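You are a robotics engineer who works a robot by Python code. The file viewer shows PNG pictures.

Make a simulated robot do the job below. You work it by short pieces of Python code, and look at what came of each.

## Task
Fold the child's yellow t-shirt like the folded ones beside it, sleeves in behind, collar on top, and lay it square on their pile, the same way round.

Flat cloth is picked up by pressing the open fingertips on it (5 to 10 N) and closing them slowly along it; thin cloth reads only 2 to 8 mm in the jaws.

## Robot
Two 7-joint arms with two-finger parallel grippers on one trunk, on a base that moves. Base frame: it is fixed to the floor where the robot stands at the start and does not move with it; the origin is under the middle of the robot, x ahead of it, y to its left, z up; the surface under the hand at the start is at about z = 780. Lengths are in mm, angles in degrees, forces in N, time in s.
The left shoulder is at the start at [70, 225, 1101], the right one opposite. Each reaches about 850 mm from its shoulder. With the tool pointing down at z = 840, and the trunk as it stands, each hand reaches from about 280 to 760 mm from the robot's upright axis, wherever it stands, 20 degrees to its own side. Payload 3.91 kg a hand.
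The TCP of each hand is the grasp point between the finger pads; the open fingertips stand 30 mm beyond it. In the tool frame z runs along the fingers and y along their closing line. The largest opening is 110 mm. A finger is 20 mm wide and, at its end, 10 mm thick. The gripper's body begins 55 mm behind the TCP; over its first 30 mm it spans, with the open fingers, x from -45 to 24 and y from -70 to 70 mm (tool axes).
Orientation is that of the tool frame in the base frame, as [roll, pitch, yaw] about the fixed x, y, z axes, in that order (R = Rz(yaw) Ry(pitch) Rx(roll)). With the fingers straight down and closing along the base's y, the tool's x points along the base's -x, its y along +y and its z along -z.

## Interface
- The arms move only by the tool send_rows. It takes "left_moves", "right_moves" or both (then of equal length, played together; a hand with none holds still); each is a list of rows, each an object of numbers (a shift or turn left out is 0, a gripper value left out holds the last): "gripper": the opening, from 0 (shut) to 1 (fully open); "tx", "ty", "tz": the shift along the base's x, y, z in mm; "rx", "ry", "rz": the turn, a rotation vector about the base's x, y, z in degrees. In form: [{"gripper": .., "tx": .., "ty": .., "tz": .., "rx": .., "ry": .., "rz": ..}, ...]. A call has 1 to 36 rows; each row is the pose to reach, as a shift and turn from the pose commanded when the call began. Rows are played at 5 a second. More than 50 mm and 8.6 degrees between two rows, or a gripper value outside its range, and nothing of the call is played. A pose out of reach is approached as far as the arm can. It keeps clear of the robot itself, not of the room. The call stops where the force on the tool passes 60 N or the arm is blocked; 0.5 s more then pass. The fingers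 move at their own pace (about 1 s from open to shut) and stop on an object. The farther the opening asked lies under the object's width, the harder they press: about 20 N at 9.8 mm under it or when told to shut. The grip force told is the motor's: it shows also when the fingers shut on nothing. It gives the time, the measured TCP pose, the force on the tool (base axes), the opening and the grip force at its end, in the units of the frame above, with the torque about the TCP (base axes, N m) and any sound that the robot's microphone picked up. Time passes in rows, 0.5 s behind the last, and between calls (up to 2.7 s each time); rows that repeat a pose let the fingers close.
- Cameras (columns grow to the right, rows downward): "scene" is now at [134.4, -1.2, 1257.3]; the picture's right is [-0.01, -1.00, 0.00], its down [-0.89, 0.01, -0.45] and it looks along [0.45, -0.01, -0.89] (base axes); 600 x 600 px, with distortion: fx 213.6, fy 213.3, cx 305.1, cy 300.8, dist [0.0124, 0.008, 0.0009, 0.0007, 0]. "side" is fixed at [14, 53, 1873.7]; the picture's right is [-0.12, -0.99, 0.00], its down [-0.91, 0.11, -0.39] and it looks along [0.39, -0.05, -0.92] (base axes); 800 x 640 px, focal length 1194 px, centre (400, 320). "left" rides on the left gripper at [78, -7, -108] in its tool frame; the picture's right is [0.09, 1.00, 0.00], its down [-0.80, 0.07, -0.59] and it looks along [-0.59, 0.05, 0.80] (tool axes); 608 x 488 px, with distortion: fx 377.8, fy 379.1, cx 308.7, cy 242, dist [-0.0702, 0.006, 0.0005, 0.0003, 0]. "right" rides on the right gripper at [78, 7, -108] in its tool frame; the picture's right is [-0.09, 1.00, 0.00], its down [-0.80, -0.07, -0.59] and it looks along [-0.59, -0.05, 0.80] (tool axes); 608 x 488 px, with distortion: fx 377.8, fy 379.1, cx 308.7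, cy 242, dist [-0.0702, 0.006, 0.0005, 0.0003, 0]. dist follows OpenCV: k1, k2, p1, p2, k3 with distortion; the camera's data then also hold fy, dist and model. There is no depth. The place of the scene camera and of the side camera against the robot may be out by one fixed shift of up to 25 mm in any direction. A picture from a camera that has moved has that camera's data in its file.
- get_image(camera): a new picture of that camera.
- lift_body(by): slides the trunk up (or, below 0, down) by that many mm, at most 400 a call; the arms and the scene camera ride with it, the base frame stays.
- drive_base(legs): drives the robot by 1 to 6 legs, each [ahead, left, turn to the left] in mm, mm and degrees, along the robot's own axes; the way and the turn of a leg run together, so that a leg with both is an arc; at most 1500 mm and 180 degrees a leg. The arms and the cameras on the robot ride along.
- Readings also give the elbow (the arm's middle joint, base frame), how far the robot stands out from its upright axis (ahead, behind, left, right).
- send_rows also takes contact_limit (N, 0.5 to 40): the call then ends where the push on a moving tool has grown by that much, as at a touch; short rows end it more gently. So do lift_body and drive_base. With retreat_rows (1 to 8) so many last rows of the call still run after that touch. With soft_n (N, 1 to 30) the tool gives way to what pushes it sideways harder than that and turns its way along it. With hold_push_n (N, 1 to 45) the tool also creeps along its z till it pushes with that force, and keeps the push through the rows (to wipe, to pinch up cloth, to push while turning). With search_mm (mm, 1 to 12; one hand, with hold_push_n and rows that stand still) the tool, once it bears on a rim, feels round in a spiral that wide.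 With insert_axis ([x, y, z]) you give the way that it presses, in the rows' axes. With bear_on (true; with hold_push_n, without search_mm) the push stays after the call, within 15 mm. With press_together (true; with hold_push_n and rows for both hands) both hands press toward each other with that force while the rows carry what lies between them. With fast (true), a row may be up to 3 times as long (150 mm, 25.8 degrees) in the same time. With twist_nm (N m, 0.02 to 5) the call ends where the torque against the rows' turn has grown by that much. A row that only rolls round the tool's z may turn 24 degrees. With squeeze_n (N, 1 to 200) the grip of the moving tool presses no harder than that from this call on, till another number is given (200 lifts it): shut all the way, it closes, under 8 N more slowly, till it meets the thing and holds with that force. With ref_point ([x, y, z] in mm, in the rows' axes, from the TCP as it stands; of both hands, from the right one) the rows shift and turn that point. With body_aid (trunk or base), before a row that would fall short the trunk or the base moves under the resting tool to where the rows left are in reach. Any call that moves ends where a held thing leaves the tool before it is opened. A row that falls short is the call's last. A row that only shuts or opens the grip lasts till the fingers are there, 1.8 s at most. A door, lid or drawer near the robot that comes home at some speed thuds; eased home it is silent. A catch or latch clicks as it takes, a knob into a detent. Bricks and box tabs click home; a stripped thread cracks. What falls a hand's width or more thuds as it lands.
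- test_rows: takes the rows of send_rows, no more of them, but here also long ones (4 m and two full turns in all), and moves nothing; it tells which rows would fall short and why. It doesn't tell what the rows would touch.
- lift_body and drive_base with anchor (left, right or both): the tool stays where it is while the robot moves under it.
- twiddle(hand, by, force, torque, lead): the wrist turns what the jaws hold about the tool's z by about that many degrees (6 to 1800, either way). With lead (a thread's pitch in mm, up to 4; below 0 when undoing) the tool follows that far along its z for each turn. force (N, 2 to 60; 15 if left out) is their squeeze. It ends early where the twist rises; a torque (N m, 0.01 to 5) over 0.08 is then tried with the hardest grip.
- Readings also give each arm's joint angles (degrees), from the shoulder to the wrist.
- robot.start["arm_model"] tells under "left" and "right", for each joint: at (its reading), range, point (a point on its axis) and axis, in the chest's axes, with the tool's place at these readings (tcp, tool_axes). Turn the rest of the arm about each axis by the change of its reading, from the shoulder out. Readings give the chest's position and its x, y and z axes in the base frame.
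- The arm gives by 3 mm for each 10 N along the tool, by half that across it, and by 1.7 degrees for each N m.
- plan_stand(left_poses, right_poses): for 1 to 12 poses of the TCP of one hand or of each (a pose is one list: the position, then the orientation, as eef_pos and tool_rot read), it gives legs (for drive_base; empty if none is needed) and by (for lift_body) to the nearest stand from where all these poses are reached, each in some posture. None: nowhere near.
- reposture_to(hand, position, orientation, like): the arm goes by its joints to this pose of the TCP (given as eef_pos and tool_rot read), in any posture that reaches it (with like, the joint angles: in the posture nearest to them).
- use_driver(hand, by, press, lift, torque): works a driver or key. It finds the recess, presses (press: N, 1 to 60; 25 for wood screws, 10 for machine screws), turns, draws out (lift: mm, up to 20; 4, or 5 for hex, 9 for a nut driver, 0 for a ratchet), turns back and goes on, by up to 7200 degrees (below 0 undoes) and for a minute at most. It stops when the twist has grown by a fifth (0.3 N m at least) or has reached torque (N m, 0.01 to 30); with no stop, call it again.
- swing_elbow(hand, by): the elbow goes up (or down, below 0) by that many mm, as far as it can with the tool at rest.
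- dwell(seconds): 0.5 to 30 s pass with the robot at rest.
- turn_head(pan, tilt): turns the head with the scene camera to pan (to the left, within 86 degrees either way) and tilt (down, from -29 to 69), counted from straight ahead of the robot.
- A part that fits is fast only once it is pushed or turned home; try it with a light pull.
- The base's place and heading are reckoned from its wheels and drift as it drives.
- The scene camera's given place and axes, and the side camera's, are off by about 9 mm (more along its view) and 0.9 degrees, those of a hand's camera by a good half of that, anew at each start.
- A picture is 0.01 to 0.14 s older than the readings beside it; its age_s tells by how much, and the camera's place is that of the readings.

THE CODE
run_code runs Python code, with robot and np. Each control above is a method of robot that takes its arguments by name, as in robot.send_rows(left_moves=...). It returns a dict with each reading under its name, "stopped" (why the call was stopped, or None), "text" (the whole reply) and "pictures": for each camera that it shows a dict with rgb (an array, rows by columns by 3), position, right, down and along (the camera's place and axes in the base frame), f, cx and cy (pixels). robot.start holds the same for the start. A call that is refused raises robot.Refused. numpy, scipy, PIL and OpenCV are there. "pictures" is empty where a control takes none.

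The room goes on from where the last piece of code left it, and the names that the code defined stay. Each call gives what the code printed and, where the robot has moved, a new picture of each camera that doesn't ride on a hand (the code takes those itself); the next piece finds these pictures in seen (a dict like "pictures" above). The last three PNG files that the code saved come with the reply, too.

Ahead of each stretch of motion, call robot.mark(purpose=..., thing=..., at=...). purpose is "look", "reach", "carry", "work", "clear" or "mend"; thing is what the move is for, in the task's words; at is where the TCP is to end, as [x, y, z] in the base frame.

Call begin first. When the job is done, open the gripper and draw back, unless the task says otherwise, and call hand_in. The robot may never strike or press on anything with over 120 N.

Request:
begin()

```text
The code runs in /workdir/runs/start0.
time_s: 0.0
left_eef_pos: [439.0, 187.0, 1033.7]
left_tool_rot: [179.9, -0.1, -179.9]
left_ft_force: [0.0, 0.0, 0.0]
left_moment: [0.0, 0.0, 0.0]
left_width: 110.0
left_gripper_force: 0.1
left_joint angles: [150.4, 34.3, -129.7, 109.6, -75.3, 44.1, 153.7]
left_elbow: [208.0, 381.0, 1317.0]
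right_eef_pos: [405.7, -178.8, 1039.3]
right_tool_rot: [179.9, 0.0, 179.9]
right_ft_force: [0.0, 0.0, 0.0]
right_moment: [0.0, 0.0, 0.0]
right_width: 110.0
right_gripper_force: 0.1
right_joint angles: [153.9, 37.0, -127.5, 116.5, -75.3, 45.5, 158.9]
right_elbow: [190.0, -393.0, 1319.0]
trunk travel left (down, up): [-596.0, 344.0]
robot x, y, heading: [0.4, -0.8, -0.1]
stands out: [490.0, 260.0, 460.0, 470.0]
chest position: [3.8, -0.0, 1100.5]
chest axes: [[1.0, 0.0, -0.0035], [0.0, 1.0, 0.0], [0.0035, 0.0, 1.0]]
head pan, tilt: [-0.8, 63.1]
at 0 s; pictures: scene, side
```

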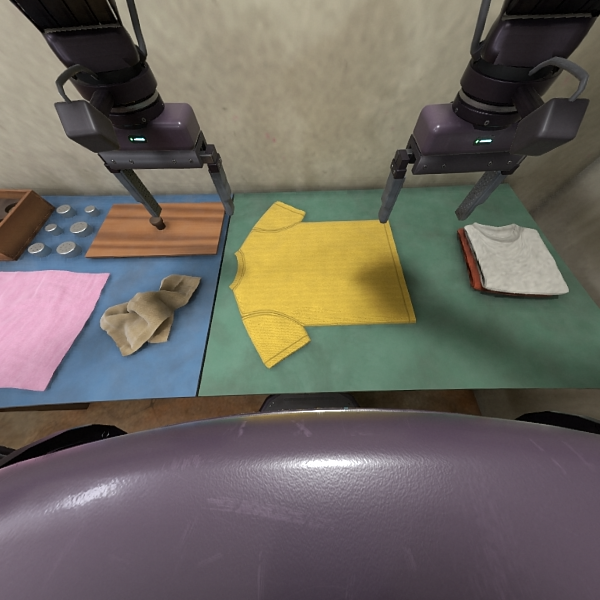

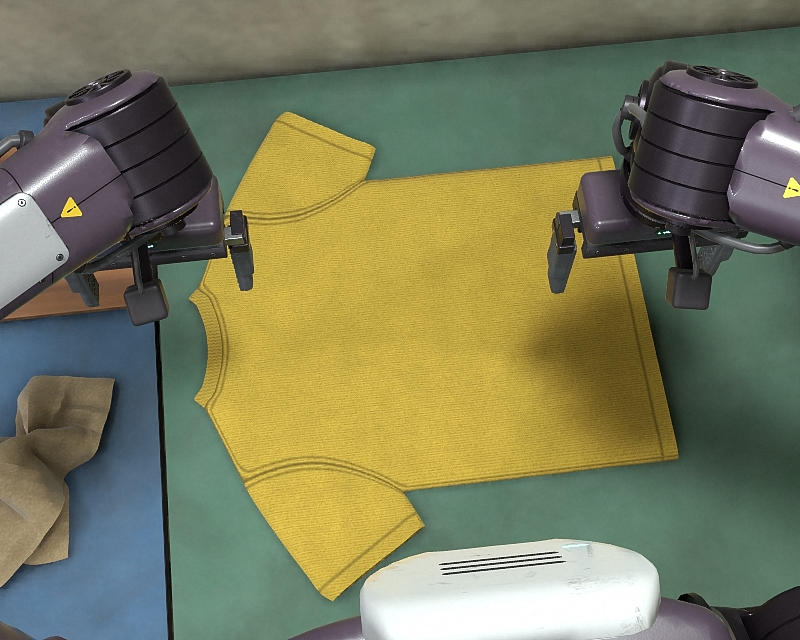

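```python
import numpy as np, cv2
from PIL import Image
print(robot.start.keys())
for k,v in robot.start.items():
    if k not in('pictures','text'): print(k,v)
P={}
for c in ['scene','side','left','right']:
    r=robot.get_image(camera=c)
    print(c,r.keys())
    p=r['pictures'][c]; P[c]=p
    print({k:(v if k!='rgb' else v.shape) for k,v in p.items()})
im=Image.fromarray(P['scene']['rgb'])
im.crop((420,180,600,330)).resize((1080,900),Image.LANCZOS).save('a.png')
Image.fromarray(P['left']['rgb']).save('b.png')
Image.fromarray(P['right']['rgb']).save('c.png')
```

```text
dict_keys(['stopped', 'text', 'time_s', 'left_eef_pos', 'left_tool_rot', 'left_ft_force', 'left_moment', 'left_width', 'left_gripper_force', 'left_joint angles', 'left_elbow', 'right_eef_pos', 'right_tool_rot', 'right_ft_force', 'right_moment', 'right_width', 'right_gripper_force', 'right_joint angles', 'right_elbow', 'trunk travel left (down, up)', 'robot x, y, heading', 'stands out', 'chest position', 'chest axes', 'head pan, tilt', 'pictures', 'arm_model'])
stopped None
time_s 0.0
left_eef_pos [439.0, 187.0, 1033.7]
left_tool_rot [179.9, -0.1, -179.9]
left_ft_force [0.0, 0.0, 0.0]
left_moment [0.0, 0.0, 0.0]
left_width 110.0
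left_gripper_force 0.1
left_joint angles [150.4, 34.3, -129.7, 109.6, -75.3, 44.1, 153.7]
left_elbow [208.0, 381.0, 1317.0]
right_eef_pos [405.7, -178.8, 1039.3]
right_tool_rot [179.9, 0.0, 179.9]
right_ft_force [0.0, 0.0, 0.0]
right_moment [0.0, 0.0, 0.0]
right_width 110.0
right_gripper_force 0.1
right_joint angles [153.9, 37.0, -127.5, 116.5, -75.3, 45.5, 158.9]
right_elbow [190.0, -393.0, 1319.0]
trunk travel left (down, up) [-596.0, 344.0]
robot x, y, heading [0.4, -0.8, -0.1]
stands out [490.0, 260.0, 460.0, 470.0]
chest position [3.8, -0.0, 1100.5]
chest axes [[1.0, 0.0, -0.0035], [0.0, 1.0, 0.0], [0.0035, 0.0, 1.0]]
head pan, tilt [-0.8, 63.1]
arm_model {'left': {'at': [150.4, 34.3, -129.72, 109.57, -75.31, 44.11, 153.73], 'range': [[-66.0, 170.0], [-23.0, 147.0], [-147.0, 147.0], [2.0, 144.0], [-84.0, 84.0], [-115.0, 115.0], [-172.0, 172.0]], 'point': [[66.2, 155.0, 0.4], [66.2, 225.0, 0.4], [102.7, 275.7, 65.2], [203.2, 381.4, 217.6], [384.0, 163.3, 180.0], [431.0, 186.6, 126.4], [431.2, 186.7, 71.4]], 'axis': [[0.0, -1.0, 0.0], [-0.8712, 0.0, 0.4909], [-0.4055, -0.5636, -0.7197], [0.4933, 0.5279, -0.6914], [-0.6399, -0.3182, -0.6995], [-0.4449, 0.8956, -0.0004], [-0.0044, -0.0018, 1.0]], 'slides': [False, False, False, False, False, False, False], 'tcp': [431.8, 187.0, -63.6], 'tool_axes': [[-1.0, -0.0025, -0.0044], [-0.0025, 1.0, 0.0018], [0.0044, 0.0018, -1.0]]}, 'right': {'at': [153.94, 36.99, -127.47, 116.53, -75.28, 45.47, 158.87], 'range': [[-66.0, 170.0], [-23.0, 147.0], [-147.0, 147.0], [2.0, 144.0], [-84.0, 84.0], [-115.0, 115.0], [-172.0, 172.0]], 'point': [[66.2, -155.0, 0.4], [66.2, -225.0, 0.4], [97.5, -279.1, 65.1], [185.8, -392.8, 219.4], [347.2, -159.7, 184.1], [397.3, -179.0, 131.8], [397.6, -178.9, 76.8]], 'axis': [[0.0, -1.0, 0.0], [0.8999, 0.0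, -0.4361], [0.3484, -0.6016, 0.7188], [-0.5545, 0.486, 0.6755], [0.6493, -0.2551, 0.7165], [0.3625, 0.932, 0.0033], [0.0061, 0.0012, -1.0]], 'slides': [False, False, False, False, False, False, False], 'tcp': [398.5, -178.7, -58.2], 'tool_axes': [[-1.0, 0.0021, -0.0061], [0.0021, 1.0, 0.0012], [0.0061, 0.0012, -1.0]]}}
scene dict_keys(['stopped', 'text', 'taken', 'pictures'])
{'position': array([ 1.3440e+02, -1.2000e+00,  1.2573e+03]), 'right': array([-0.0138, -0.9999,  0.    ]), 'down': array([-0.8936,  0.0123, -0.4487]), 'along': array([ 0.4487, -0.0062, -0.8937]), 'f': 213.6, 'cx': 305.1, 'cy': 300.8, 'fy': 213.3, 'dist': array([0.0124, 0.008 , 0.0009, 0.0007, 0.    ]), 'model': 'radial', 'age_s': 0.137, 'rgb': (600, 600, 3)}
side dict_keys(['stopped', 'text', 'taken', 'pictures'])
{'position': array([  14. ,   53. , 1873.7]), 'right': array([-0.1204, -0.9927,  0.    ]), 'down': array([-0.9121,  0.1107, -0.3947]), 'along': array([ 0.3919, -0.0475, -0.9188]), 'f': 1194.3, 'cx': 400.0, 'cy': 320.0, 'age_s': 0.115, 'rgb': (640, 800, 3)}
left dict_keys(['stopped', 'text', 'taken', 'pictures'])
{'position': array([ 362.3,  178.9, 1141.8]), 'right': array([-0.0902,  0.9959,  0.0018]), 'down': array([0.8033, 0.0716, 0.5912]), 'along': array([ 0.5886,  0.0548, -0.8065]), 'f': 377.8, 'cx': 308.7, 'cy': 242.0, 'fy': 379.1, 'dist': array([-0.0702,  0.006 ,  0.0005,  0.0003,  0.    ]), 'model': 'radial', 'age_s': 0.132, 'rgb': (488, 608, 3)}
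right dict_keys(['stopped', 'text', 'taken', 'pictures'])
{'position': array([ 327.9, -171.9, 1148.4]), 'right': array([9.040e-02, 9.959e-01, 6.000e-04]), 'down': array([ 0.8023, -0.0732,  0.5924]), 'along': array([ 0.5901, -0.0531, -0.8057]), 'f': 377.8, 'cx': 308.7, 'cy': 242.0, 'fy': 379.1, 'dist': array([-0.0702,  0.006 ,  0.0005,  0.0003,  0.    ]), 'model': 'radial', 'age_s': 0.137, 'rgb': (488, 608, 3)}
at 0 s; pictures: a.png, b.png, c.png
```

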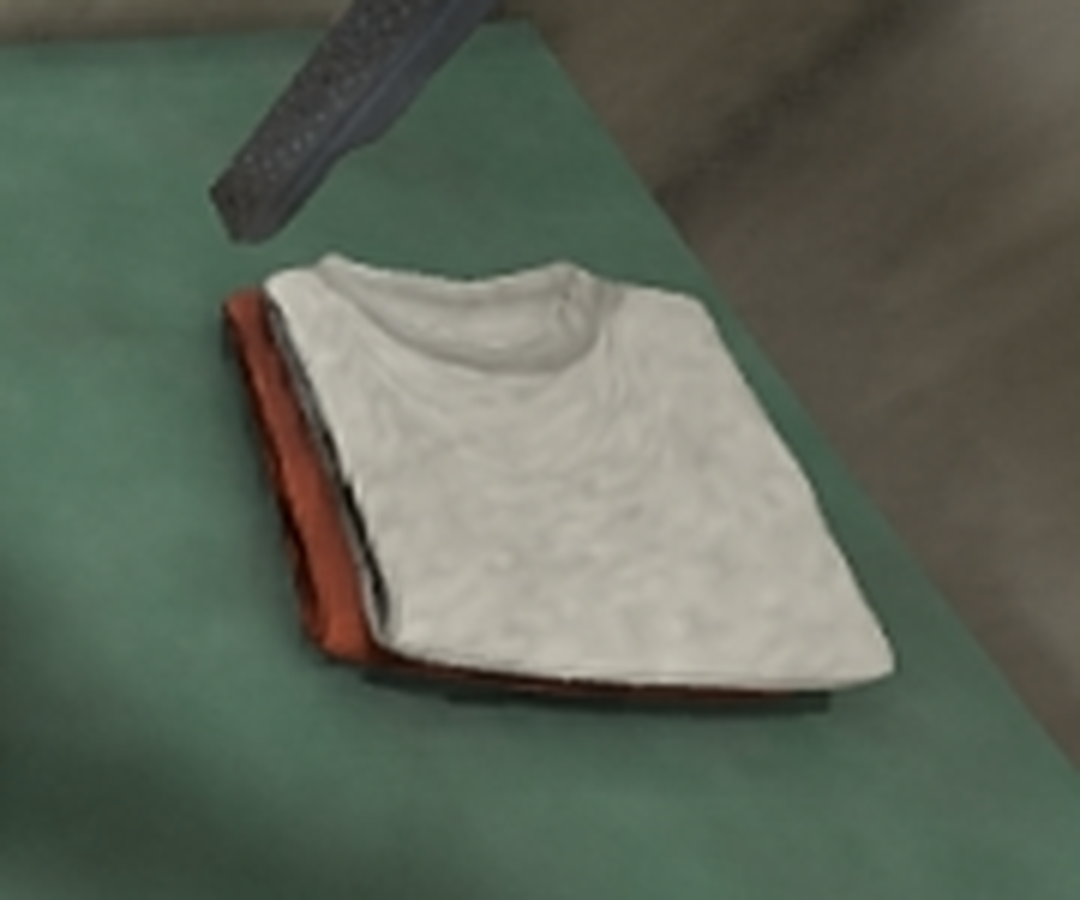

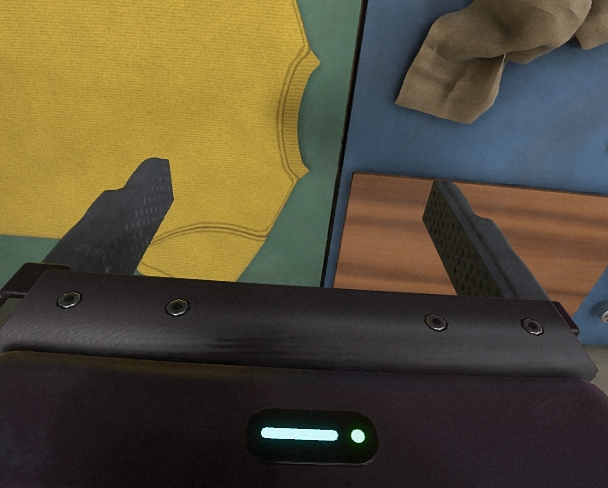

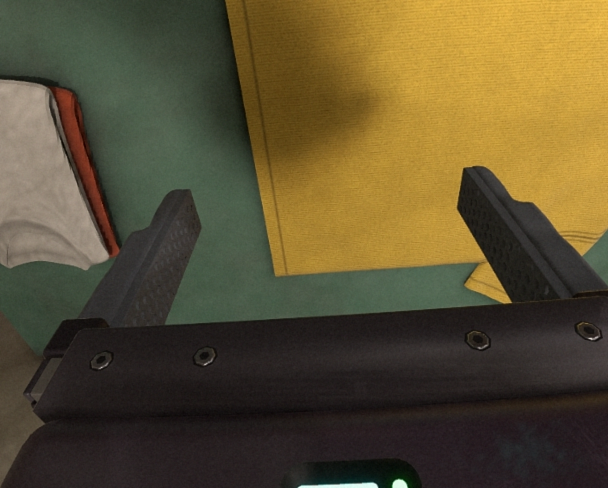

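```python
def ray(p,u,v):
    K=np.array([[p['f'],0,p['cx']],[0,p.get('fy',p['f']),p['cy']],[0,0,1]])
    d=np.array(p.get('dist',np.zeros(5)),float)
    xy=cv2.undistortPointsIter(np.array([[[u,v]]],float),K,d,None,None,(3,100,1e-9))[0,0]
    r=xy[0]*np.array(p['right'])+xy[1]*np.array(p['down'])+np.array(p['along'])
    return np.array(p['position'],float),r/np.linalg.norm(r)
def bp(p,u,v,z=780):
    o,r=ray(p,u,v); return o+r*(z-o[2])/r[2]
def proj(p,X):
    X=np.atleast_2d(np.array(X,float))-p['position']
    c=np.stack([X@p['right'],X@p['down'],X@p['along']],1)
    K=np.array([[p['f'],0,p['cx']],[0,p.get('fy',p['f']),p['cy']],[0,0,1]])
    d=np.array(p.get('dist',np.zeros(5)),float)
    uv,_=cv2.projectPoints(c,np.zeros(3),np.zeros(3),K,d)
    return uv[:,0]
def tri(obs):
    A=np.zeros((3,3));b=np.zeros(3)
    for p,u,v in obs:
        o,r=ray(p,u,v);M=np.eye(3)-np.outer(r,r);A+=M;b+=M@o
    return np.linalg.solve(A,b)
def ortho(p,z=780,x0=180,x1=740,y0=-620,y1=260,s=1.25,grid=True):
    xs=np.arange(x1,x0,-1/s);ys=np.arange(y1,y0,-1/s)
    X,Y=np.meshgrid(xs,ys,indexing='ij')
    pts=np.stack([X.ravel(),Y.ravel(),np.full(X.size,z)],1)
    uv=proj(p,pts).reshape(X.shape+(2,)).astype(np.float32)
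    behind=((pts-p['position'])@p['along']<10).reshape(X.shape); uv[behind]=-10
    im=cv2.remap(p['rgb'],uv[...,0],uv[...,1],cv2.INTER_CUBIC)
    if grid:
        ov=im.copy()
        for x in range(int(np.ceil(x0/50)*50),int(x1),50):
            r=int((x1-x)*s);cv2.line(ov,(0,r),(im.shape[1],r),(255,255,255),1);cv2.putText(im,str(x),(2,r-2),0,0.4,(255,255,255),1);cv2.putText(ov,str(x),(2,r-2),0,0.4,(255,255,255),1)
        for y in range(int(np.ceil(y0/50)*50),int(y1),50):
            c=int((y1-y)*s);cv2.line(ov,(c,0),(c,im.shape[0]),(255,255,255),1);cv2.putText(im,str(y),(c+2,12),0,0.4,(255,255,255),1);cv2.putText(ov,str(y),(c+2,12),0,0.4,(255,255,255),1)
        im=cv2.addWeighted(im,0.7,ov,0.3,0)
    return im
def sv(im,n): Image.fromarray(im).save(n)
sv(ortho(P['scene']),'a.png');sv(ortho(P['side']),'b.png');sv(ortho(P['right']),'c.png')
np.set_printoptions(precision=1,suppress=True)
for n,(u,v),(u2,v2) in [('hem far',(612,156),(388,221)),('hem near',(678,459),(416,322)),('pit far',(366,181),(302,222)),('pit near',(408,490),(305,326)),('slv far a',(287,112),(277,201)),('slv far b',(375,148),(305,212)),('slv near a',(333,600),(269,368)),('slv near b',(424,525),(311,340)),('col far',(190,298),(234,253)),('col near',(195,400),(229,287)),('sh near',(245,484),(242,318))]:
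    print(n,bp(P['side'],u,v),bp(P['scene'],u2,v2),tri([(P['side'],u,v),(P['scene'],u2,v2)]))
```

```text
hem far [ 641.1 -249.2  780. ] [ 644.6 -262.1  780. ] [ 629.1 -248.7  796.9]
hem near [ 306.2 -248.2  780. ] [ 314.2 -266.5  780. ] [ 288.9 -229.8  846.2]
pit far [642.4  12.7 780. ] [644.9   1.3 780. ] [642.2   7.1 781.6]
pit near [307.1   9.9 780. ] [307.4  -3.4 780. ] [322.    2.2 733.1]
slv far a [737.3  87.9 780. ] [739.8  82.1 780. ] [737.7  84.9 780.8]
slv far b [681.1  -1.1 780. ] [688.1  -8.4 780. ] [675.1  -4.4 790.6]
slv near a [213.9  89.9 780. ] [212.9  75.6 780. ] [232.4  93.4 670.6]
slv near b [272.2  -0.7 780. ] [273.4 -16.6 780. ] [290.8 -11.4 711.7]
col far [529.8 203.  780. ] [527.6 193.5 780. ] [540.7 203.2 761.4]
col near [420.7 203.8 780. ] [416.7 191.4 780. ] [436.1 207.4 743.7]
sh near [331.3 161.5 780. ] [329.9 147.6 780. ] [349.4 165.6 726.1]
at 0 s; pictures: a.png, b.png, c.png
```

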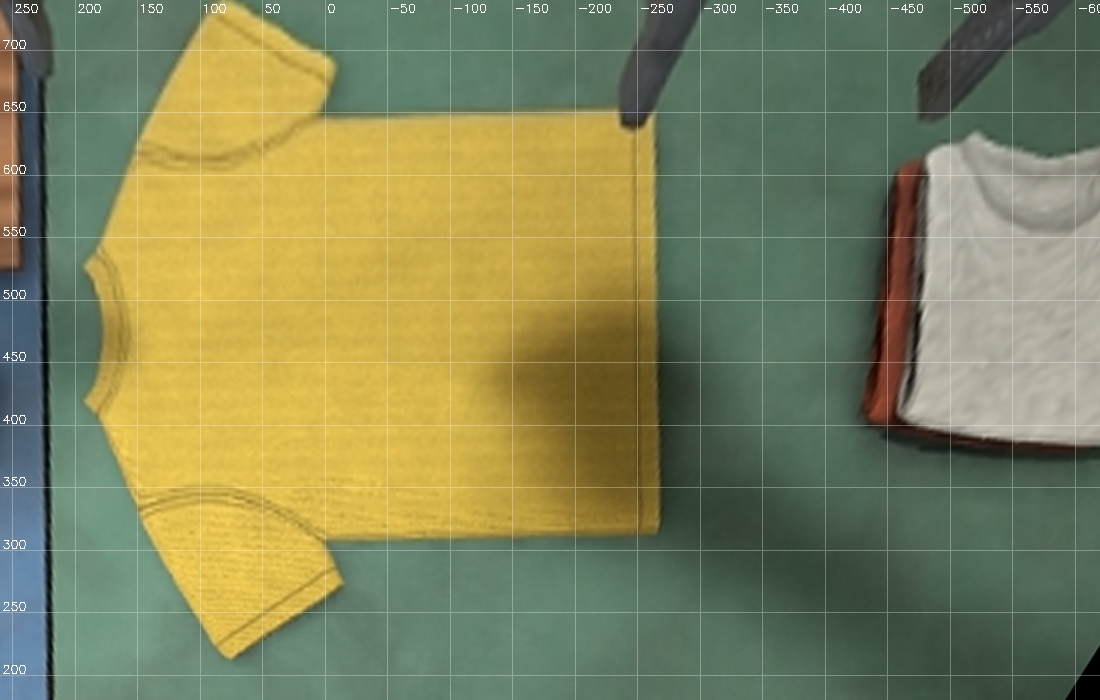

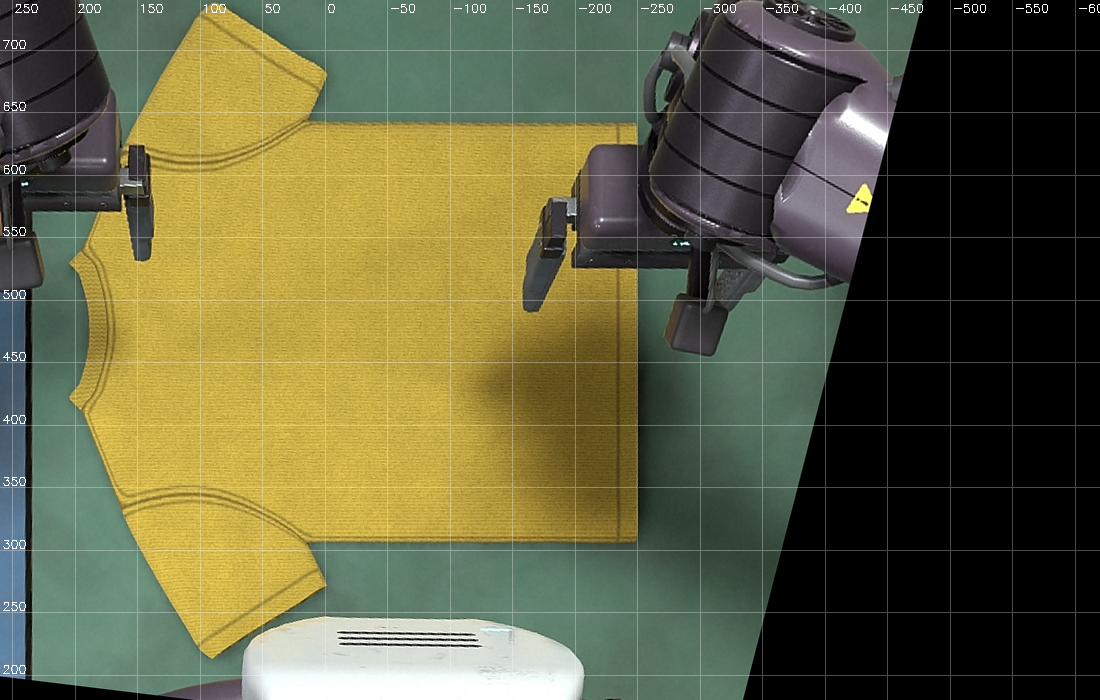

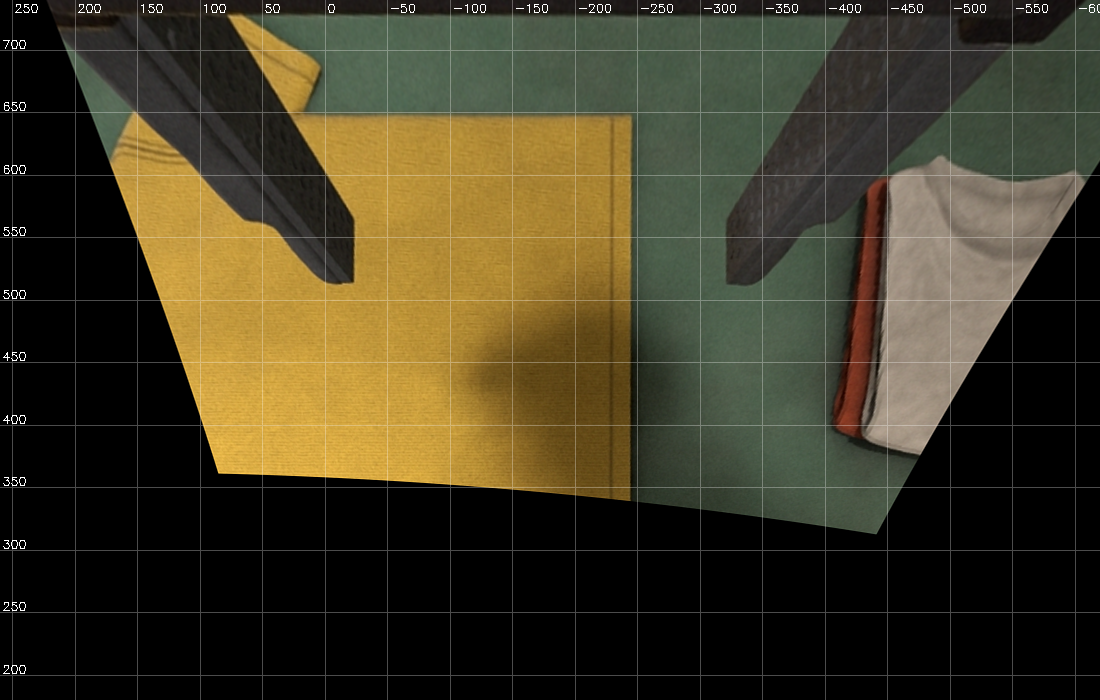

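```python
sv(ortho(P['left'],x0=250,x1=780,y0=-100,y1=450,s=1.5),'a.png')
sv(ortho(P['scene'],z=810,x0=300,x1=700,y0=-780,y1=-380,s=2.2),'b.png')
im=Image.fromarray(P['right']['rgb']);im.crop((0,60,160,290)).resize((640,920),Image.LANCZOS).save('c.png')
S=P['scene']
for n,(a,b) in dict(nl=(385,645),nr=(893,670),fr=(700,298),fl=(268,278),c1=(332,255),c2=(570,263),cb=(520,372),rnl=(325,655),rfl=(225,298)).items():
    print(n,[bp(S,420+a/6-.5,180+b/6-.5,z) for z in (780,800,815,830)])
print('table',bp(S,510,183),bp(S,600,387),bp(S,198,396),bp(S,232,193),bp(S,599,308))
```

```text
nl [array([ 407.6, -460.1,  780. ]), array([ 396.1, -440.9,  800. ]), array([ 387.5, -426.5,  815. ]), array([ 378.9, -412. ,  830. ])]
nr [array([ 392.5, -654.7,  780. ]), array([ 381.7, -627.3,  800. ]), array([ 373.6, -606.8,  815. ]), array([ 365.5, -586.3,  830. ])]
fr [array([ 599.3, -680.1,  780. ]), array([ 579.8, -651.6,  800. ]), array([ 565.2, -630.3,  815. ]), array([ 550.6, -609. ,  830. ])]
fl [array([ 619.3, -483.7,  780. ]), array([ 599. , -463.5,  800. ]), array([ 583.8, -448.4,  815. ]), array([ 568.5, -433.2,  830. ])]
c1 [array([ 634. , -520.1,  780. ]), array([ 613. , -498.4,  800. ]), array([ 597.3, -482.1,  815. ]), array([ 581.6, -465.8,  830. ])]
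c2 [array([ 624.6, -631.2,  780. ]), array([ 604.1, -604.8,  800. ]), array([ 588.7, -585. ,  815. ]), array([ 573.2, -565.2,  830. ])]
cb [array([ 555.7, -578.5,  780. ]), array([ 538. , -554.3,  800. ]), array([ 524.8, -536.2,  815. ]), array([ 511.6, -518. ,  830. ])]
rnl [array([ 403. , -433.6,  780. ]), array([ 391.8, -415.5,  800. ]), array([ 383.3, -401.9,  815. ]), array([ 374.9, -388.3,  830. ])]
rfl [array([ 606.6, -458.6,  780. ]), array([ 586.8, -439.4,  800. ]), array([ 571.9, -425.1,  815. ]), array([ 557.1, -410.7,  830. ])]
table [ 806.7 -695.   780. ] [ 174.4 -588.6  780. ] [160.6 216.1 780. ] [780.1 233.7 780. ] [ 346.4 -694.7  780. ]
at 0 s; pictures: a.png, b.png, c.png
```

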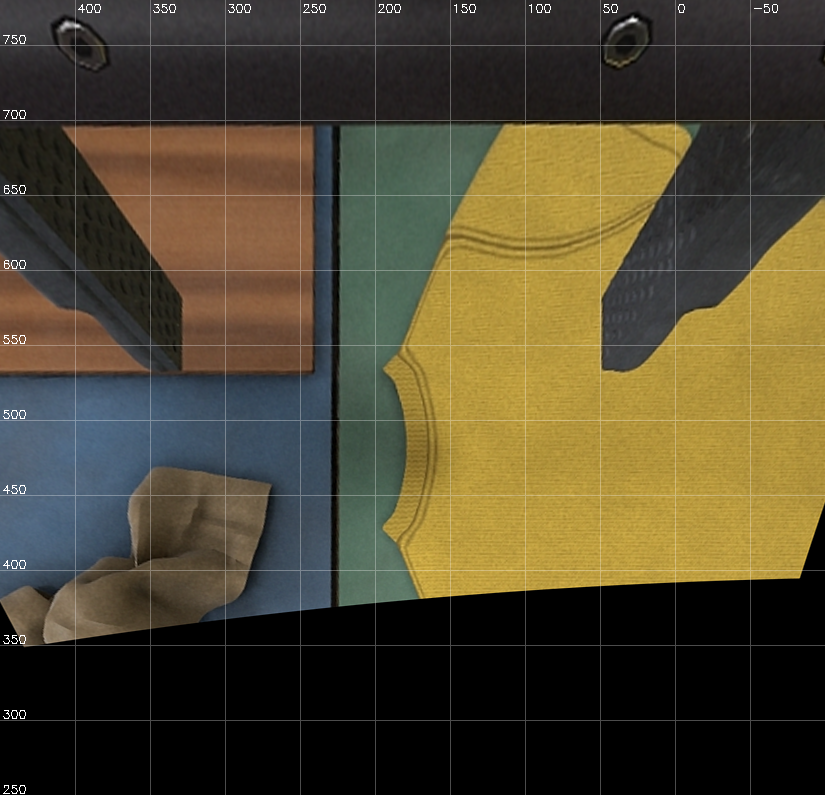

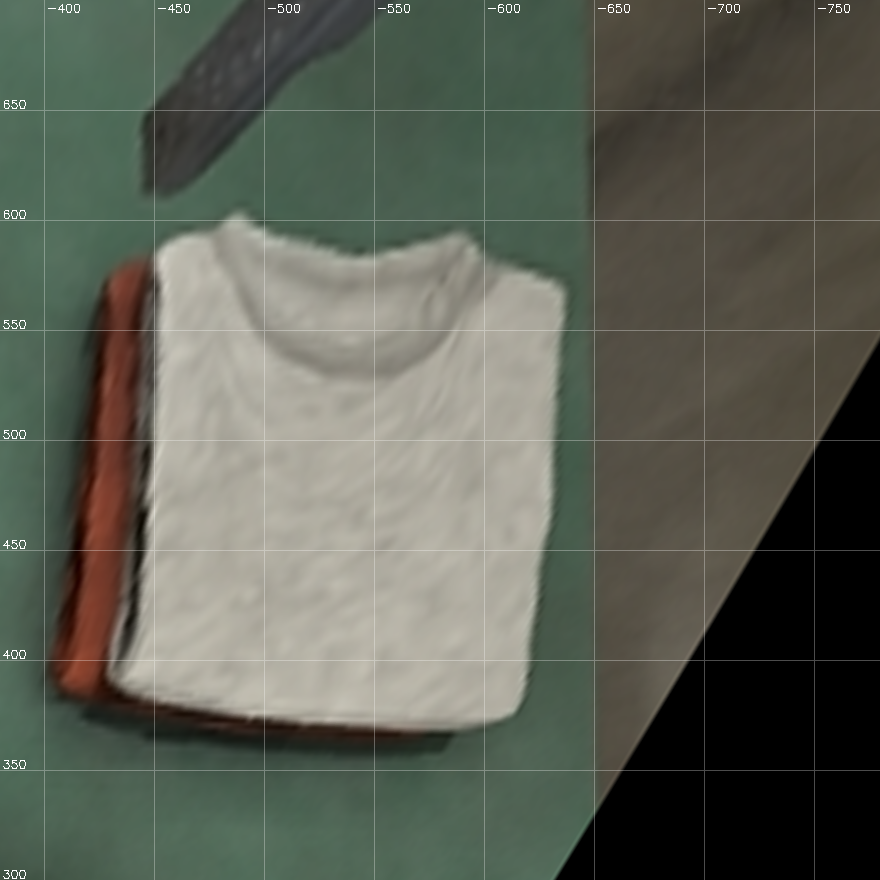

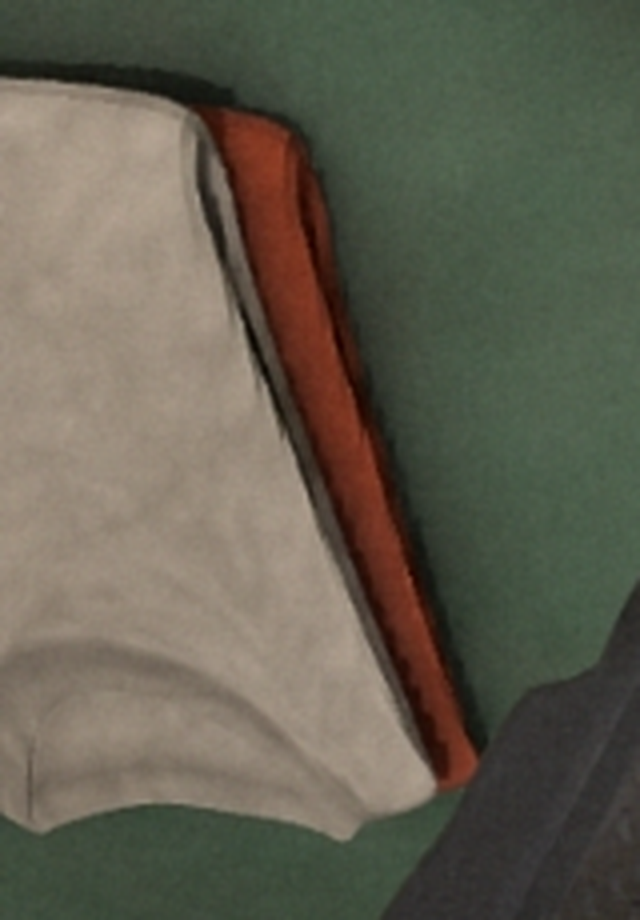

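```python
from scipy.spatial.transform import Rotation as Rot, Slerp
ST=dict(robot.start)
def upd(r):
    global ST
    ST=dict(r); return r
def pose(h): return np.array(ST[h+'_eef_pos'],float),Rot.from_euler('xyz',ST[h+'_tool_rot'],degrees=True)
R0=Rot.from_euler('xyz',[180,0,180],degrees=True)
def ori(yaw,tilt=(0,0,0)):
    return Rot.from_rotvec(np.array(tilt,float),degrees=True)*Rot.from_euler('z',yaw,degrees=True)*R0
def row(base,p,R,g=None):
    d=np.array(p,float)-base[0]; rv=(R*base[1].inv()).as_rotvec(degrees=True)
    r=dict(tx=float(d[0]),ty=float(d[1]),tz=float(d[2]),rx=float(rv[0]),ry=float(rv[1]),rz=float(rv[2]))
    if g is not None: r['gripper']=float(np.clip(g/110,0,1))
    return r
def show(r):
    for k in ['stopped','time_s','left_eef_pos','left_tool_rot','left_ft_force','left_width','left_gripper_force','right_eef_pos','right_tool_rot','right_ft_force','right_width','right_gripper_force','robot x, y, heading','chest position']:
        print(k,r.get(k))
def tst(L=None,R=None):
    kw={}
    if L: kw['left_moves']=[row(pose('left'),*w) for w in L]
    if R: kw['right_moves']=[row(pose('right'),*w) for w in R]
    r=robot.test_rows(**kw); print(r['text'],'\n'); return r
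r=tst([((718,84,860),ori(-90)),((718,84,808),ori(-90)),((568,84,940),ori(-90,(0,-20,0))),((430,84,820),ori(-90,(0,-40,0)))],
    [((625,-228,860),ori(90)),((625,-228,808),ori(90)),((568,-228,860),ori(90,(0,-20,0))),((510,-228,820),ori(90,(0,-40,0)))])
r=tst([((232,84,860),ori(-90)),((232,84,808),ori(-90)),((381,84,940),ori(-90,(0,20,0))),((520,84,820),ori(-90,(0,40,0)))],
    [((325,-228,860),ori(90)),((325,-228,808),ori(90)),((381,-228,860),ori(90,(0,20,0))),((440,-228,820),ori(90,(0,40,0)))])
im=Image.fromarray(P['side']['rgb']);im.crop((170,260,450,620)).resize((840,1080),Image.LANCZOS).save('a.png')
```

```text
left hand would fall short: row 1, 2 (row 1: joint 3 at its end (1 is at the shoulder); short by 64.0 mm and 16.0 degrees; another posture of the arm reaches the last pose; with body_aid the robot looks for a place from which the rows are in reach) 

left hand would fall short: row 1, 2, 4 (row 1: joint 4, 5 at its end (1 is at the shoulder); short by 52.0 mm and 16.0 degrees; the last pose is in reach with the trunk moved by 150.0 mm; with body_aid the robot looks for a place from which the rows are in reach)
at 0 s; pictures: scene, side, a.png
```

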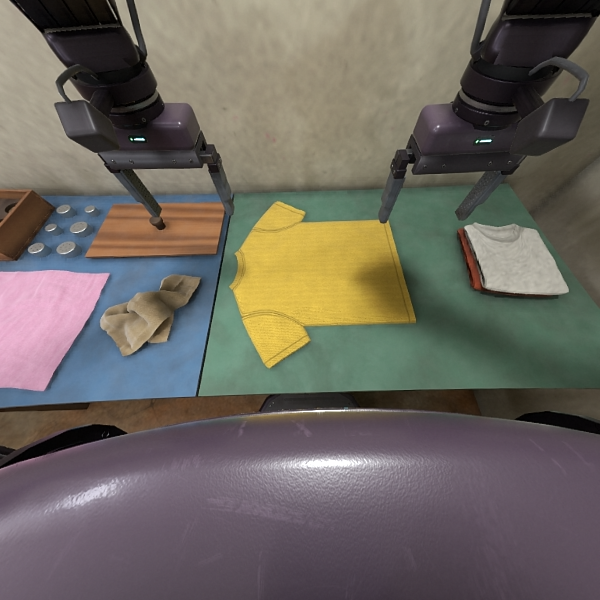

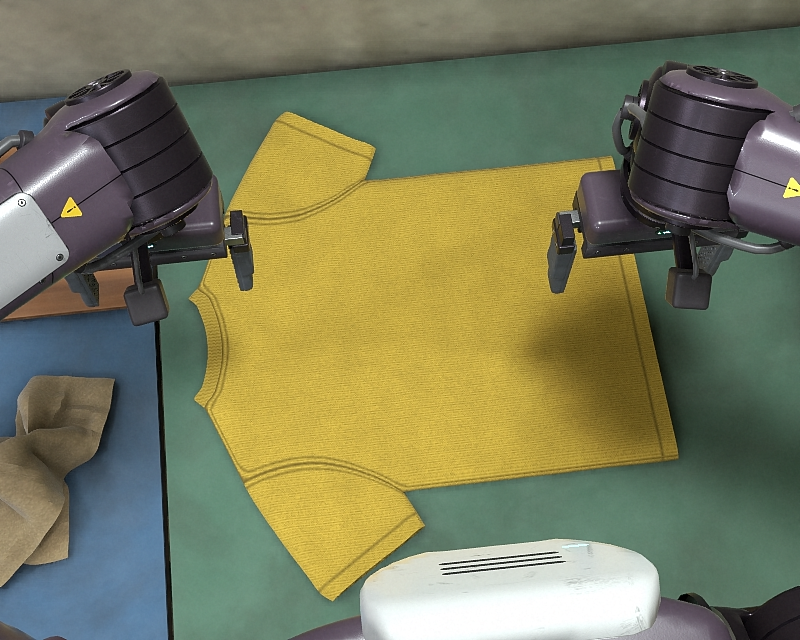

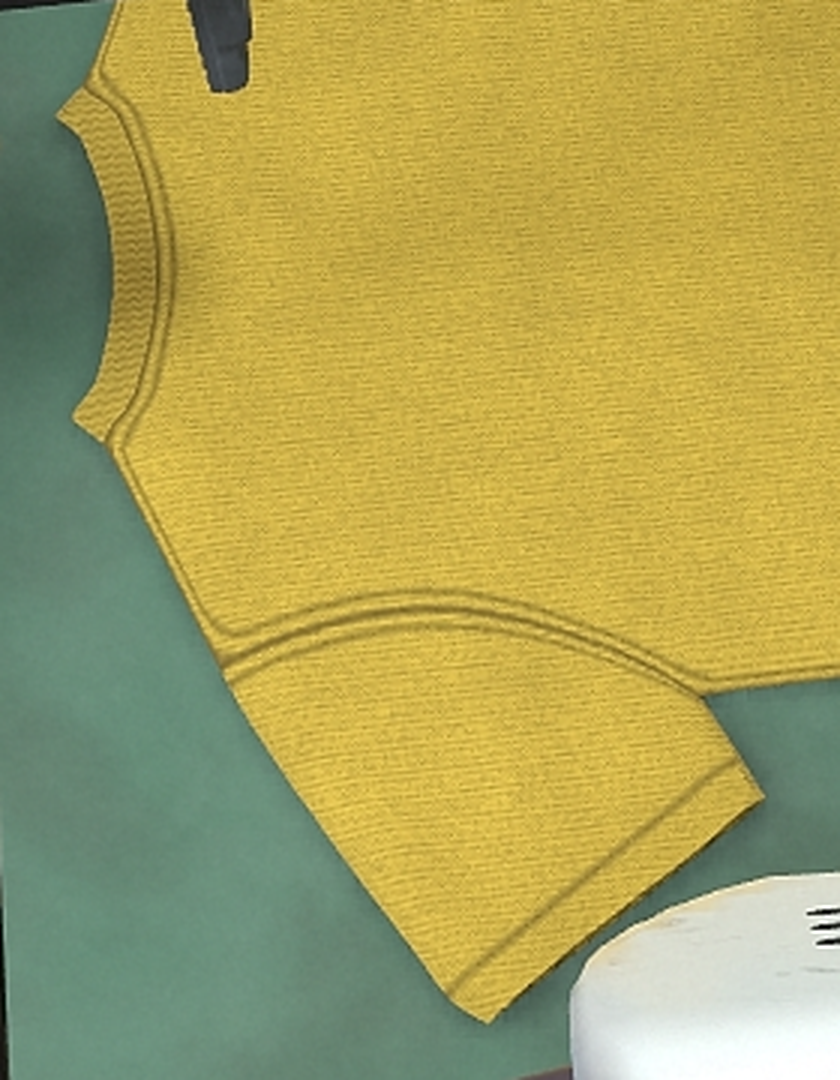

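```python
def PL(p,R): return [float(v) for v in p]+[float(v) for v in R.as_euler('xyz',degrees=True)]
farL=[((718,84,860),ori(-90)),((718,84,808),ori(-90)),((568,84,940),ori(-90,(0,-20,0))),((430,84,820),ori(-90,(0,-40,0)))]
farR=[((625,-228,860),ori(90)),((625,-228,808),ori(90)),((568,-228,860),ori(90,(0,-20,0))),((510,-228,820),ori(90,(0,-40,0)))]
nearL=[((232,84,860),ori(-90)),((232,84,808),ori(-90)),((381,84,940),ori(-90,(0,20,0))),((520,84,820),ori(-90,(0,40,0)))]
nearR=[((325,-228,860),ori(90)),((325,-228,808),ori(90)),((381,-228,860),ori(90,(0,20,0))),((440,-228,820),ori(90,(0,40,0)))]
for L,R in((farL,farR),(nearL,nearR),(farL+nearL,farR+nearR)):
    r=robot.plan_stand(left_poses=[PL(*w) for w in L],right_poses=[PL(*w) for w in R]);print(r['text'])
AM=robot.start['arm_model']
def fk(h,q,full=False):
    m=AM[h];R=np.eye(3);t=np.zeros(3);pts=[];axs=[]
    for i in range(7):
        a=np.array(m['axis'][i],float);a/=np.linalg.norm(a);p=np.array(m['point'][i],float)
        pts.append(R@p+t);axs.append(R@a)
        Ri=Rot.from_rotvec(a*np.radians(q[i]-m['at'][i])).as_matrix()
        t=R@(p-Ri@p)+t;R=R@Ri
    P_=R@np.array(m['tcp'])+t;Rt=R@np.array(m['tool_axes']).T
    return (P_,Rt,pts,axs) if full else (P_,Rt)
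from scipy.optimize import least_squares
def ik(h,p,R,chest,q0,hd=0):
    lo,hi=np.array(AM[h]['range']).T
    Rz=Rot.from_euler('z',-hd,degrees=True)
    pc=Rz.apply(np.array(p,float)-chest);Rc=(Rz*R).as_matrix()
    def f(q):
        a,b=fk(h,q);return np.r_[a-pc,Rot.from_matrix(b@Rc.T).as_rotvec(degrees=True)*4,(q-q0)*0.01]
    s=least_squares(f,np.clip(q0,lo+3.1,hi-3.1),bounds=(lo+3,hi-3))
    return s.x,np.linalg.norm(s.fun[:6])
def chk(h,W,chest,hd=0,q=None):
    q=np.array(ST[h+'_joint angles'] if q is None else q,float);out=[]
    for w in W:
        q,e=ik(h,w[0],w[1],np.array(chest,float),q,hd);out.append((q,e))
    return out
for nm,L,R in(('far',farL,farR),('near',nearL,nearR)):
  for ch in [(4,0,1100),(4,0,1000),(4,0,1200),(-60,0,1100),(-100,-60,1100),(-120,-60,1150),(30,-60,1100),(4,-60,1000)]:
    a=chk('left',L,ch);b=chk('right',R,ch)
    print(nm,ch,[round(e) for q,e in a],[round(e) for q,e in b],a[1][0],a[3][0])
```

```text
legs: [[150.0, -150.0, 0.0]]
by: 100.0
legs: [[150.0, -150.0, 0.0]]
by: 200.0
legs: [[150.0, -150.0, 0.0]]
by: 200.0
far (4, 0, 1100) [35, 36, 0, 0] [0, 0, 0, 0] [  92.   -10.8 -144.    19.3  -58.2   48.8   47.3] [ 118.2   12.8 -130.5  129.8  -61.4  -35.4  111.9]
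far (4, 0, 1000) [43, 38, 0, 0] [0, 0, 0, 0] [ 103.   -10.3 -144.    23.6  -65.    54.4   44.2] [ 134.9   19.8 -122.   135.7  -64.5  -17.5  110.5]
far (4, 0, 1200) [39, 46, 0, 0] [0, 0, 0, 0] [  81.   -10.8 -144.    15.   -49.4   42.5   50.6] [ 100.6   10.3 -137.2  118.4  -53.8  -49.   104.2]
far (-60, 0, 1100) [76, 78, 0, 0] [9, 8, 0, 0] [  90.2   -9.6 -144.    16.   -49.6   46.3   50.5] [ 118.6   15.4 -133.9  119.4  -51.5  -31.    97.3]
far (-100, -60, 1100) [97, 99, 0, 0] [35, 35, 0, 0] [  89.1   -4.7 -144.    14.1  -45.7   45.1   47.2] [ 119.4   28.  -139.4  116.5  -41.7  -30.    79.2]
far (-120, -60, 1150) [112, 117, 0, 0] [48, 51, 0, 0] [  84.1   -4.5 -144.    12.   -39.6   41.5   49.6] [ 111.8   24.4 -142.3  108.5  -34.6  -32.    75.3]
far (30, -60, 1100) [13, 13, 0, 0] [0, 0, 0, 0] [  92.5   -6.2 -144.    20.6  -63.8   50.    39.1] [ 117.5   28.9 -134.   139.1  -60.9  -43.7  102.7]
far (4, -60, 1000) [38, 32, 0, 0] [0, 0, 0, 0] [ 102.8   -5.3 -144.    23.4  -68.    53.8   36.7] [ 135.1   36.6 -126.2  141.   -64.5  -22.    97.9]
near (4, 0, 1100) [22, 8, 0, 37] [0, 0, 0, 9] [  94.2   25.4 -101.8  141.   -81.    -3.9  114.8] [ 102.2   -5.7 -144.    50.5  -81.    71.9   39.7]
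near (4, 0, 1000) [22, 26, 0, 47] [0, 0, 0, 33] [112.5  26.2 -90.3 141.  -81.   24.3 116.2] [ 117.    -3.5 -144.    61.2  -81.    78.4   42. ]
near (4, 0, 1200) [0, 0, 0, 40] [0, 0, 0, 0] [ 106.6    6.2 -137.3  133.7  -44.2  -15.3  113.6] [  86.8   -8.6 -144.    36.   -80.2   65.5   36.6]
near (-60, 0, 1100) [0, 0, 0, 73] [0, 0, 0, 38] [ 125.5   17.6 -129.7  135.4  -48.     6.8  108.2] [  99.6   -6.4 -144.    40.9  -79.8   70.    37.9]
near (-100, -60, 1100) [0, 0, 0, 94] [0, 0, 0, 51] [ 128.4   29.3 -138.7  133.1  -48.8    7.7   92.1] [  98.5   -1.4 -144.    37.5  -81.    65.1   31. ]
near (-120, -60, 1150) [0, 0, 0, 106] [0, 0, 0, 60] [ 120.3   24.9 -142.8  125.6  -43.7    2.9   88.7] [  92.1   -2.4 -144.    31.2  -75.9   62.8   33. ]
near (30, -60, 1100) [64, 48, 0, 24] [5, 0, 0, 0] [  92.9   35.2 -106.1  141.   -81.    -2.4  104.7] [ 105.     2.6 -144.    60.   -81.    67.7   37.4]
near (4, -60, 1000) [48, 52, 0, 51] [0, 0, 0, 16] [117.2  38.8 -98.7 141.  -81.   28.1 101.6] [ 118.6    4.7 -144.    66.8  -81.    72.6   39.3]
at 0 s; pictures: scene, side
```

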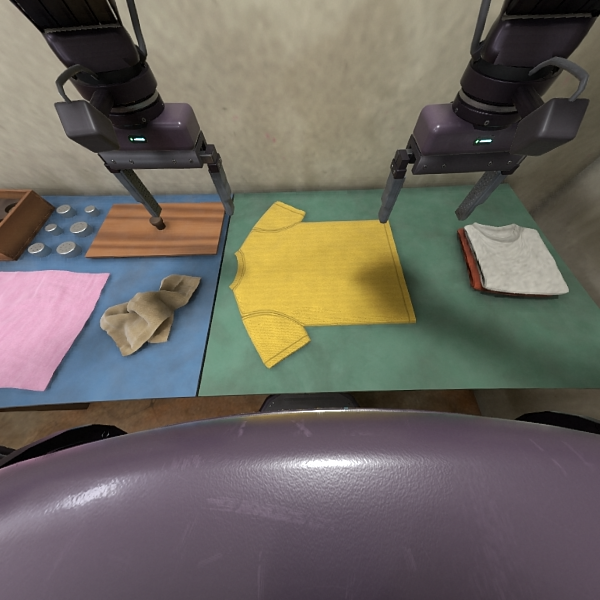

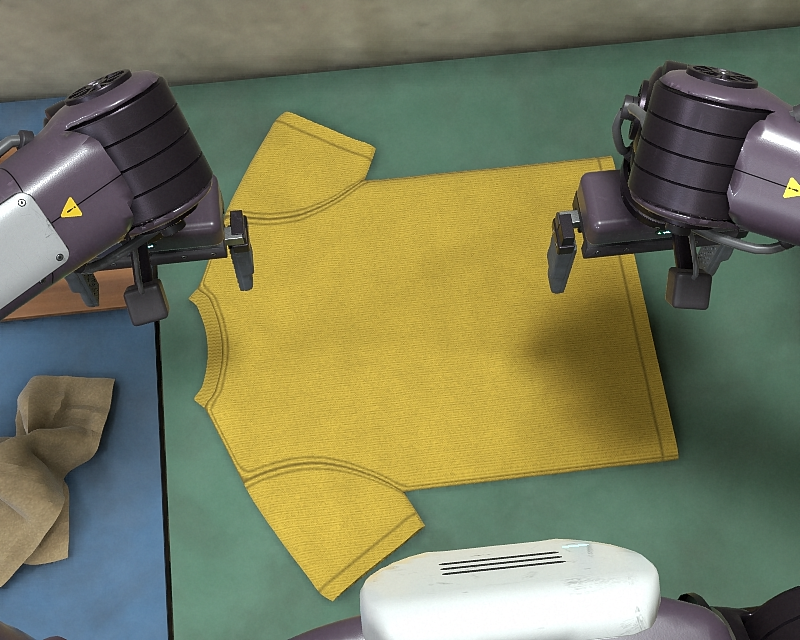

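```python
import itertools,time
T=32
farL=[((718,84,860),ori(-90)),((718,84,808),ori(-90)),((568,84,940),ori(-90,(0,-15,0))),((430,84,815),ori(-90,(0,-T,0)))]
farR=[((625,-228,850),ori(90)),((625,-228,808),ori(90)),((510,-228,815),ori(90,(0,-T,0)))]
nearL=[((232,84,850),ori(-90)),((232,84,808),ori(-90)),((381,84,940),ori(-90,(0,15,0))),((545,84,815),ori(-90,(0,T,0)))]
nearR=[((325,-228,850),ori(90)),((325,-228,808),ori(90)),((450,-228,815),ori(90,(0,T,0)))]
t=time.time()
res=[]
for x,y,hd,z in itertools.product([4,35],[0,-70,-140],[0,-12,-22],[1100,1200,1270]):
    ch=(x,y,z)
    e=[max(e for q,e in chk(h,W,ch,hd)) for h,W in(('left',farL),('right',farR),('left',nearL),('right',nearR))]
    res.append((max(e),x,y,hd,z,np.round(e)))
    if time.time()-t>100:break
for r in sorted(res,key=lambda r:r[0])[:16]:print(r)
print(time.time()-t,len(res))
```

```text
(np.float64(4.719697917306736), 35, -70, -12, 1270, array([0., 5., 0., 0.]))
(np.float64(6.669759477155241), 35, 0, -12, 1270, array([7., 1., 0., 0.]))
(np.float64(13.1757144418734), 4, 0, -12, 1200, array([13.,  7., 13.,  1.]))
(np.float64(24.63417453808044), 4, -70, -12, 1270, array([19., 25.,  8., 11.]))
(np.float64(25.075517730910303), 35, 0, -12, 1200, array([ 0.,  0., 25.,  0.]))
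(np.float64(25.321738768457767), 35, -70, 0, 1200, array([18.,  0., 25.,  0.]))
(np.float64(26.00173681314498), 35, 0, 0, 1200, array([26.,  0., 13.,  0.]))
(np.float64(26.453539112425148), 4, 0, -12, 1270, array([26., 21., 12.,  9.]))
(np.float64(27.894474672285426), 35, -140, 0, 1270, array([28.,  0., 17.,  0.]))
(np.float64(28.478471311805674), 35, 0, -22, 1270, array([ 0., 28.,  0., 16.]))
(np.float64(31.490938684380275), 35, -70, 0, 1270, array([31.,  0., 18.,  0.]))
(np.float64(34.94082794840003), 4, -140, 0, 1200, array([35.,  0., 26.,  0.]))
(np.float64(35.06136744594726), 4, -140, -12, 1270, array([16., 35.,  7., 18.]))
(np.float64(35.92461673434131), 35, -140, 0, 1200, array([15.,  0., 36.,  0.]))
(np.float64(35.990920650722956), 4, 0, 0, 1100, array([36.,  0., 27.,  0.]))
(np.float64(36.338618471557965), 35, 0, 0, 1100, array([16.,  0., 36., 13.]))
33.41037178039551 54
at 0 s; pictures: none, as the robot has not moved
```

```python
res=[]
for x,y,hd,z in itertools.product([30,42],[-20,-60],[-9,-12,-15],[1220,1245,1270]):
    ch=(x,y,z)
    e=[max(e for q,e in chk(h,W,ch,hd)) for h,W in(('left',farL),('right',farR),('left',nearL),('right',nearR))]
    res.append((round(max(e),1),x,y,hd,z,np.round(e)))
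for r in sorted(res,key=lambda r:r[0])[:16]:print(r)
b=sorted(res,key=lambda r:r[0])[0]
for h,W in(('left',farL),('right',farR),('left',nearL),('right',nearR)):
    for q,e in chk(h,W,(b[1],b[2],b[4]),b[3]):print(h,q,round(e,1))
im=Image.fromarray(P['scene']['rgb']);im.crop((0,360,600,460)).resize((1500,250),Image.LANCZOS).point(lambda v:255*(v/255)**0.6).save('a.png')
```

```text
(np.float64(0.0), 42, -20, -12, 1270, array([0., 0., 0., 0.]))
(np.float64(0.1), 42, -60, -12, 1270, array([0., 0., 0., 0.]))
(np.float64(1.7), 30, -20, -12, 1245, array([2., 0., 1., 0.]))
(np.float64(2.1), 42, -20, -9, 1245, array([2., 0., 0., 0.]))
(np.float64(3.1), 42, -60, -9, 1270, array([3., 0., 0., 0.]))
(np.float64(5.0), 42, -20, -15, 1270, array([0., 5., 0., 0.]))
(np.float64(5.2), 42, -20, -12, 1245, array([0., 0., 5., 0.]))
(np.float64(7.0), 30, -60, -12, 1270, array([3., 7., 0., 0.]))
(np.float64(7.1), 30, -20, -12, 1270, array([7., 4., 0., 0.]))
(np.float64(7.1), 30, -20, -15, 1245, array([0., 7., 7., 0.]))
(np.float64(7.6), 42, -20, -9, 1270, array([8., 0., 0., 0.]))
(np.float64(7.6), 42, -60, -15, 1270, array([0., 8., 2., 0.]))
(np.float64(8.5), 30, -60, -9, 1245, array([5., 0., 9., 0.]))
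(np.float64(9.7), 30, -20, -9, 1245, array([10.,  0.,  0.,  0.]))
(np.float64(10.6), 42, -20, -15, 1245, array([ 0.,  0., 11.,  0.]))
(np.float64(10.8), 30, -60, -9, 1270, array([11.,  0.,  0.,  0.]))
left [  88.6    9.9 -144.    39.3  -47.8   37.9   57.1] 0.0
left [  75.6    3.4 -144.    19.3  -48.5   41.9   51.6] 0.0
left [ 114.2   36.7 -137.2  108.5  -51.1   -5.8   78.6] 0.0
left [  88.8   28.1 -143.8  120.5  -43.1  -57.1   94.9] 0.0
right [  88.6   -5.2 -144.    42.3  -46.5   35.8   50.7] 0.0
right [  78.9   -8.9 -144.    28.4  -48.4   36.5   45.1] 0.0
right [  94.    19.5 -144.    99.2  -21.5  -31.7   59.1] 0.0
left [  93.5   16.4 -144.   139.8  -47.   -34.7  119.6] 0.0
left [  83.8   20.9 -144.   132.3  -45.4  -38.9  109.7] 0.0
left [ 113.3   41.4 -133.8  125.3  -58.    14.3   88.8] 0.0
left [  84.6   11.1 -144.    51.1  -60.2   54.4   53.3] 0.0
right [ 104.9   23.8 -144.   121.8  -41.5  -10.2   74.6] 0.0
right [  96.8   23.1 -144.   115.6  -39.8  -13.5   71. ] 0.0
right [  84.8   -3.3 -144.    53.3  -65.5   49.4   42.8] 0.0
at 0 s; pictures: a.png
```

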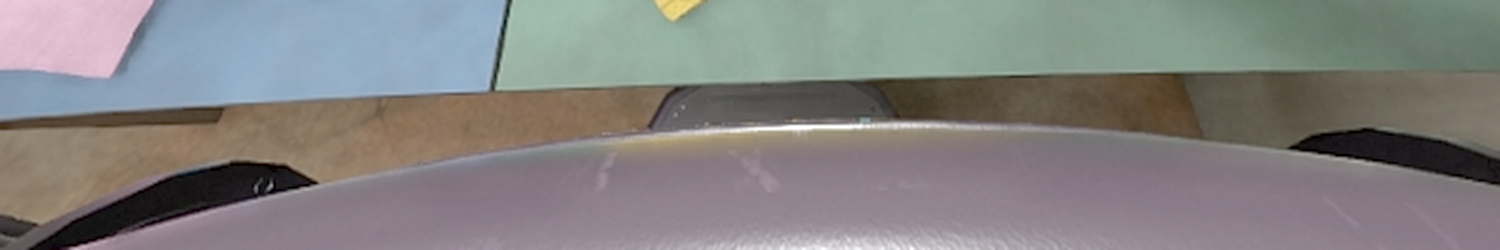

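```python
robot.mark(purpose='reach',thing="yellow t-shirt: far sleeve and far hem corner",at=[718,84,810])
r=upd(robot.lift_body(by=160,anchor='both'));show(r)
r=upd(robot.drive_base(legs=[[45,-20,-12]]));print(r['text'])
tst(farL,farR);tst(nearL,nearR)
```

```text
stopped None
time_s 2.8
left_eef_pos [438.8, 186.6, 1033.5]
left_tool_rot [179.9, -0.2, -179.9]
left_ft_force [-1.2, 1.7, 1.5]
left_width 110.0
left_gripper_force 0.1
right_eef_pos [405.7, -178.7, 1038.6]
right_tool_rot [179.9, -0.1, 179.8]
right_ft_force [0.9, 0.7, -0.2]
right_width 110.0
right_gripper_force 0.1
robot x, y, heading [0.4, -0.8, -0.1]
chest position [4.9, -0.0, 1260.3]
time_s: 4.6
left_eef_pos: [511.2, 68.9, 1033.6]
left_tool_rot: [179.8, -0.2, 168.3]
left_ft_force: [-0.4, 0.7, 1.5]
left_moment: [-0.14, -0.08, 0.06]
left_width: 110.0
left_gripper_force: 0.1
left_joint angles: [132.4, 36.4, -135.2, 116.4, -60.5, 22.2, 162.4]
left_elbow: [382.0, 306.0, 1418.0]
right_eef_pos: [404.3, -282.2, 1038.7]
right_tool_rot: [179.9, -0.1, 168.1]
right_ft_force: [-0.3, -0.4, 0.6]
right_moment: [0.17, -0.09, -0.03]
right_width: 110.0
right_gripper_force: 0.0
right_joint angles: [135.2, 38.4, -134.4, 123.8, -60.5, 21.2, 167.4]
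right_elbow: [209.0, -467.0, 1423.0]
trunk travel left (down, up): [-755.0, 185.0]
robot x, y, heading: [44.4, -21.9, -11.8]
stands out: [490.0, 260.0, 470.0, 480.0]
chest position: [48.7, -25.7, 1259.9]
chest axes: [[0.979, -0.2037, -0.0042], [0.2038, 0.979, 0.0004], [0.004, -0.0013, 1.0]]
head pan, tilt: [-0.8, 63.1]
Traceback (most recent call last):
  File "code8", line 5, in <module>
    tst(farL,farR);tst(nearL,nearR)
    ~~~^^^^^^^^^^^
  File "code4", line 23, in tst
    r=robot.test_rows(**kw); print(r['text'],'\n'); return r
Refused: give rows for one hand, or as many for the one as for the other
at 5 s; pictures: scene, side
```

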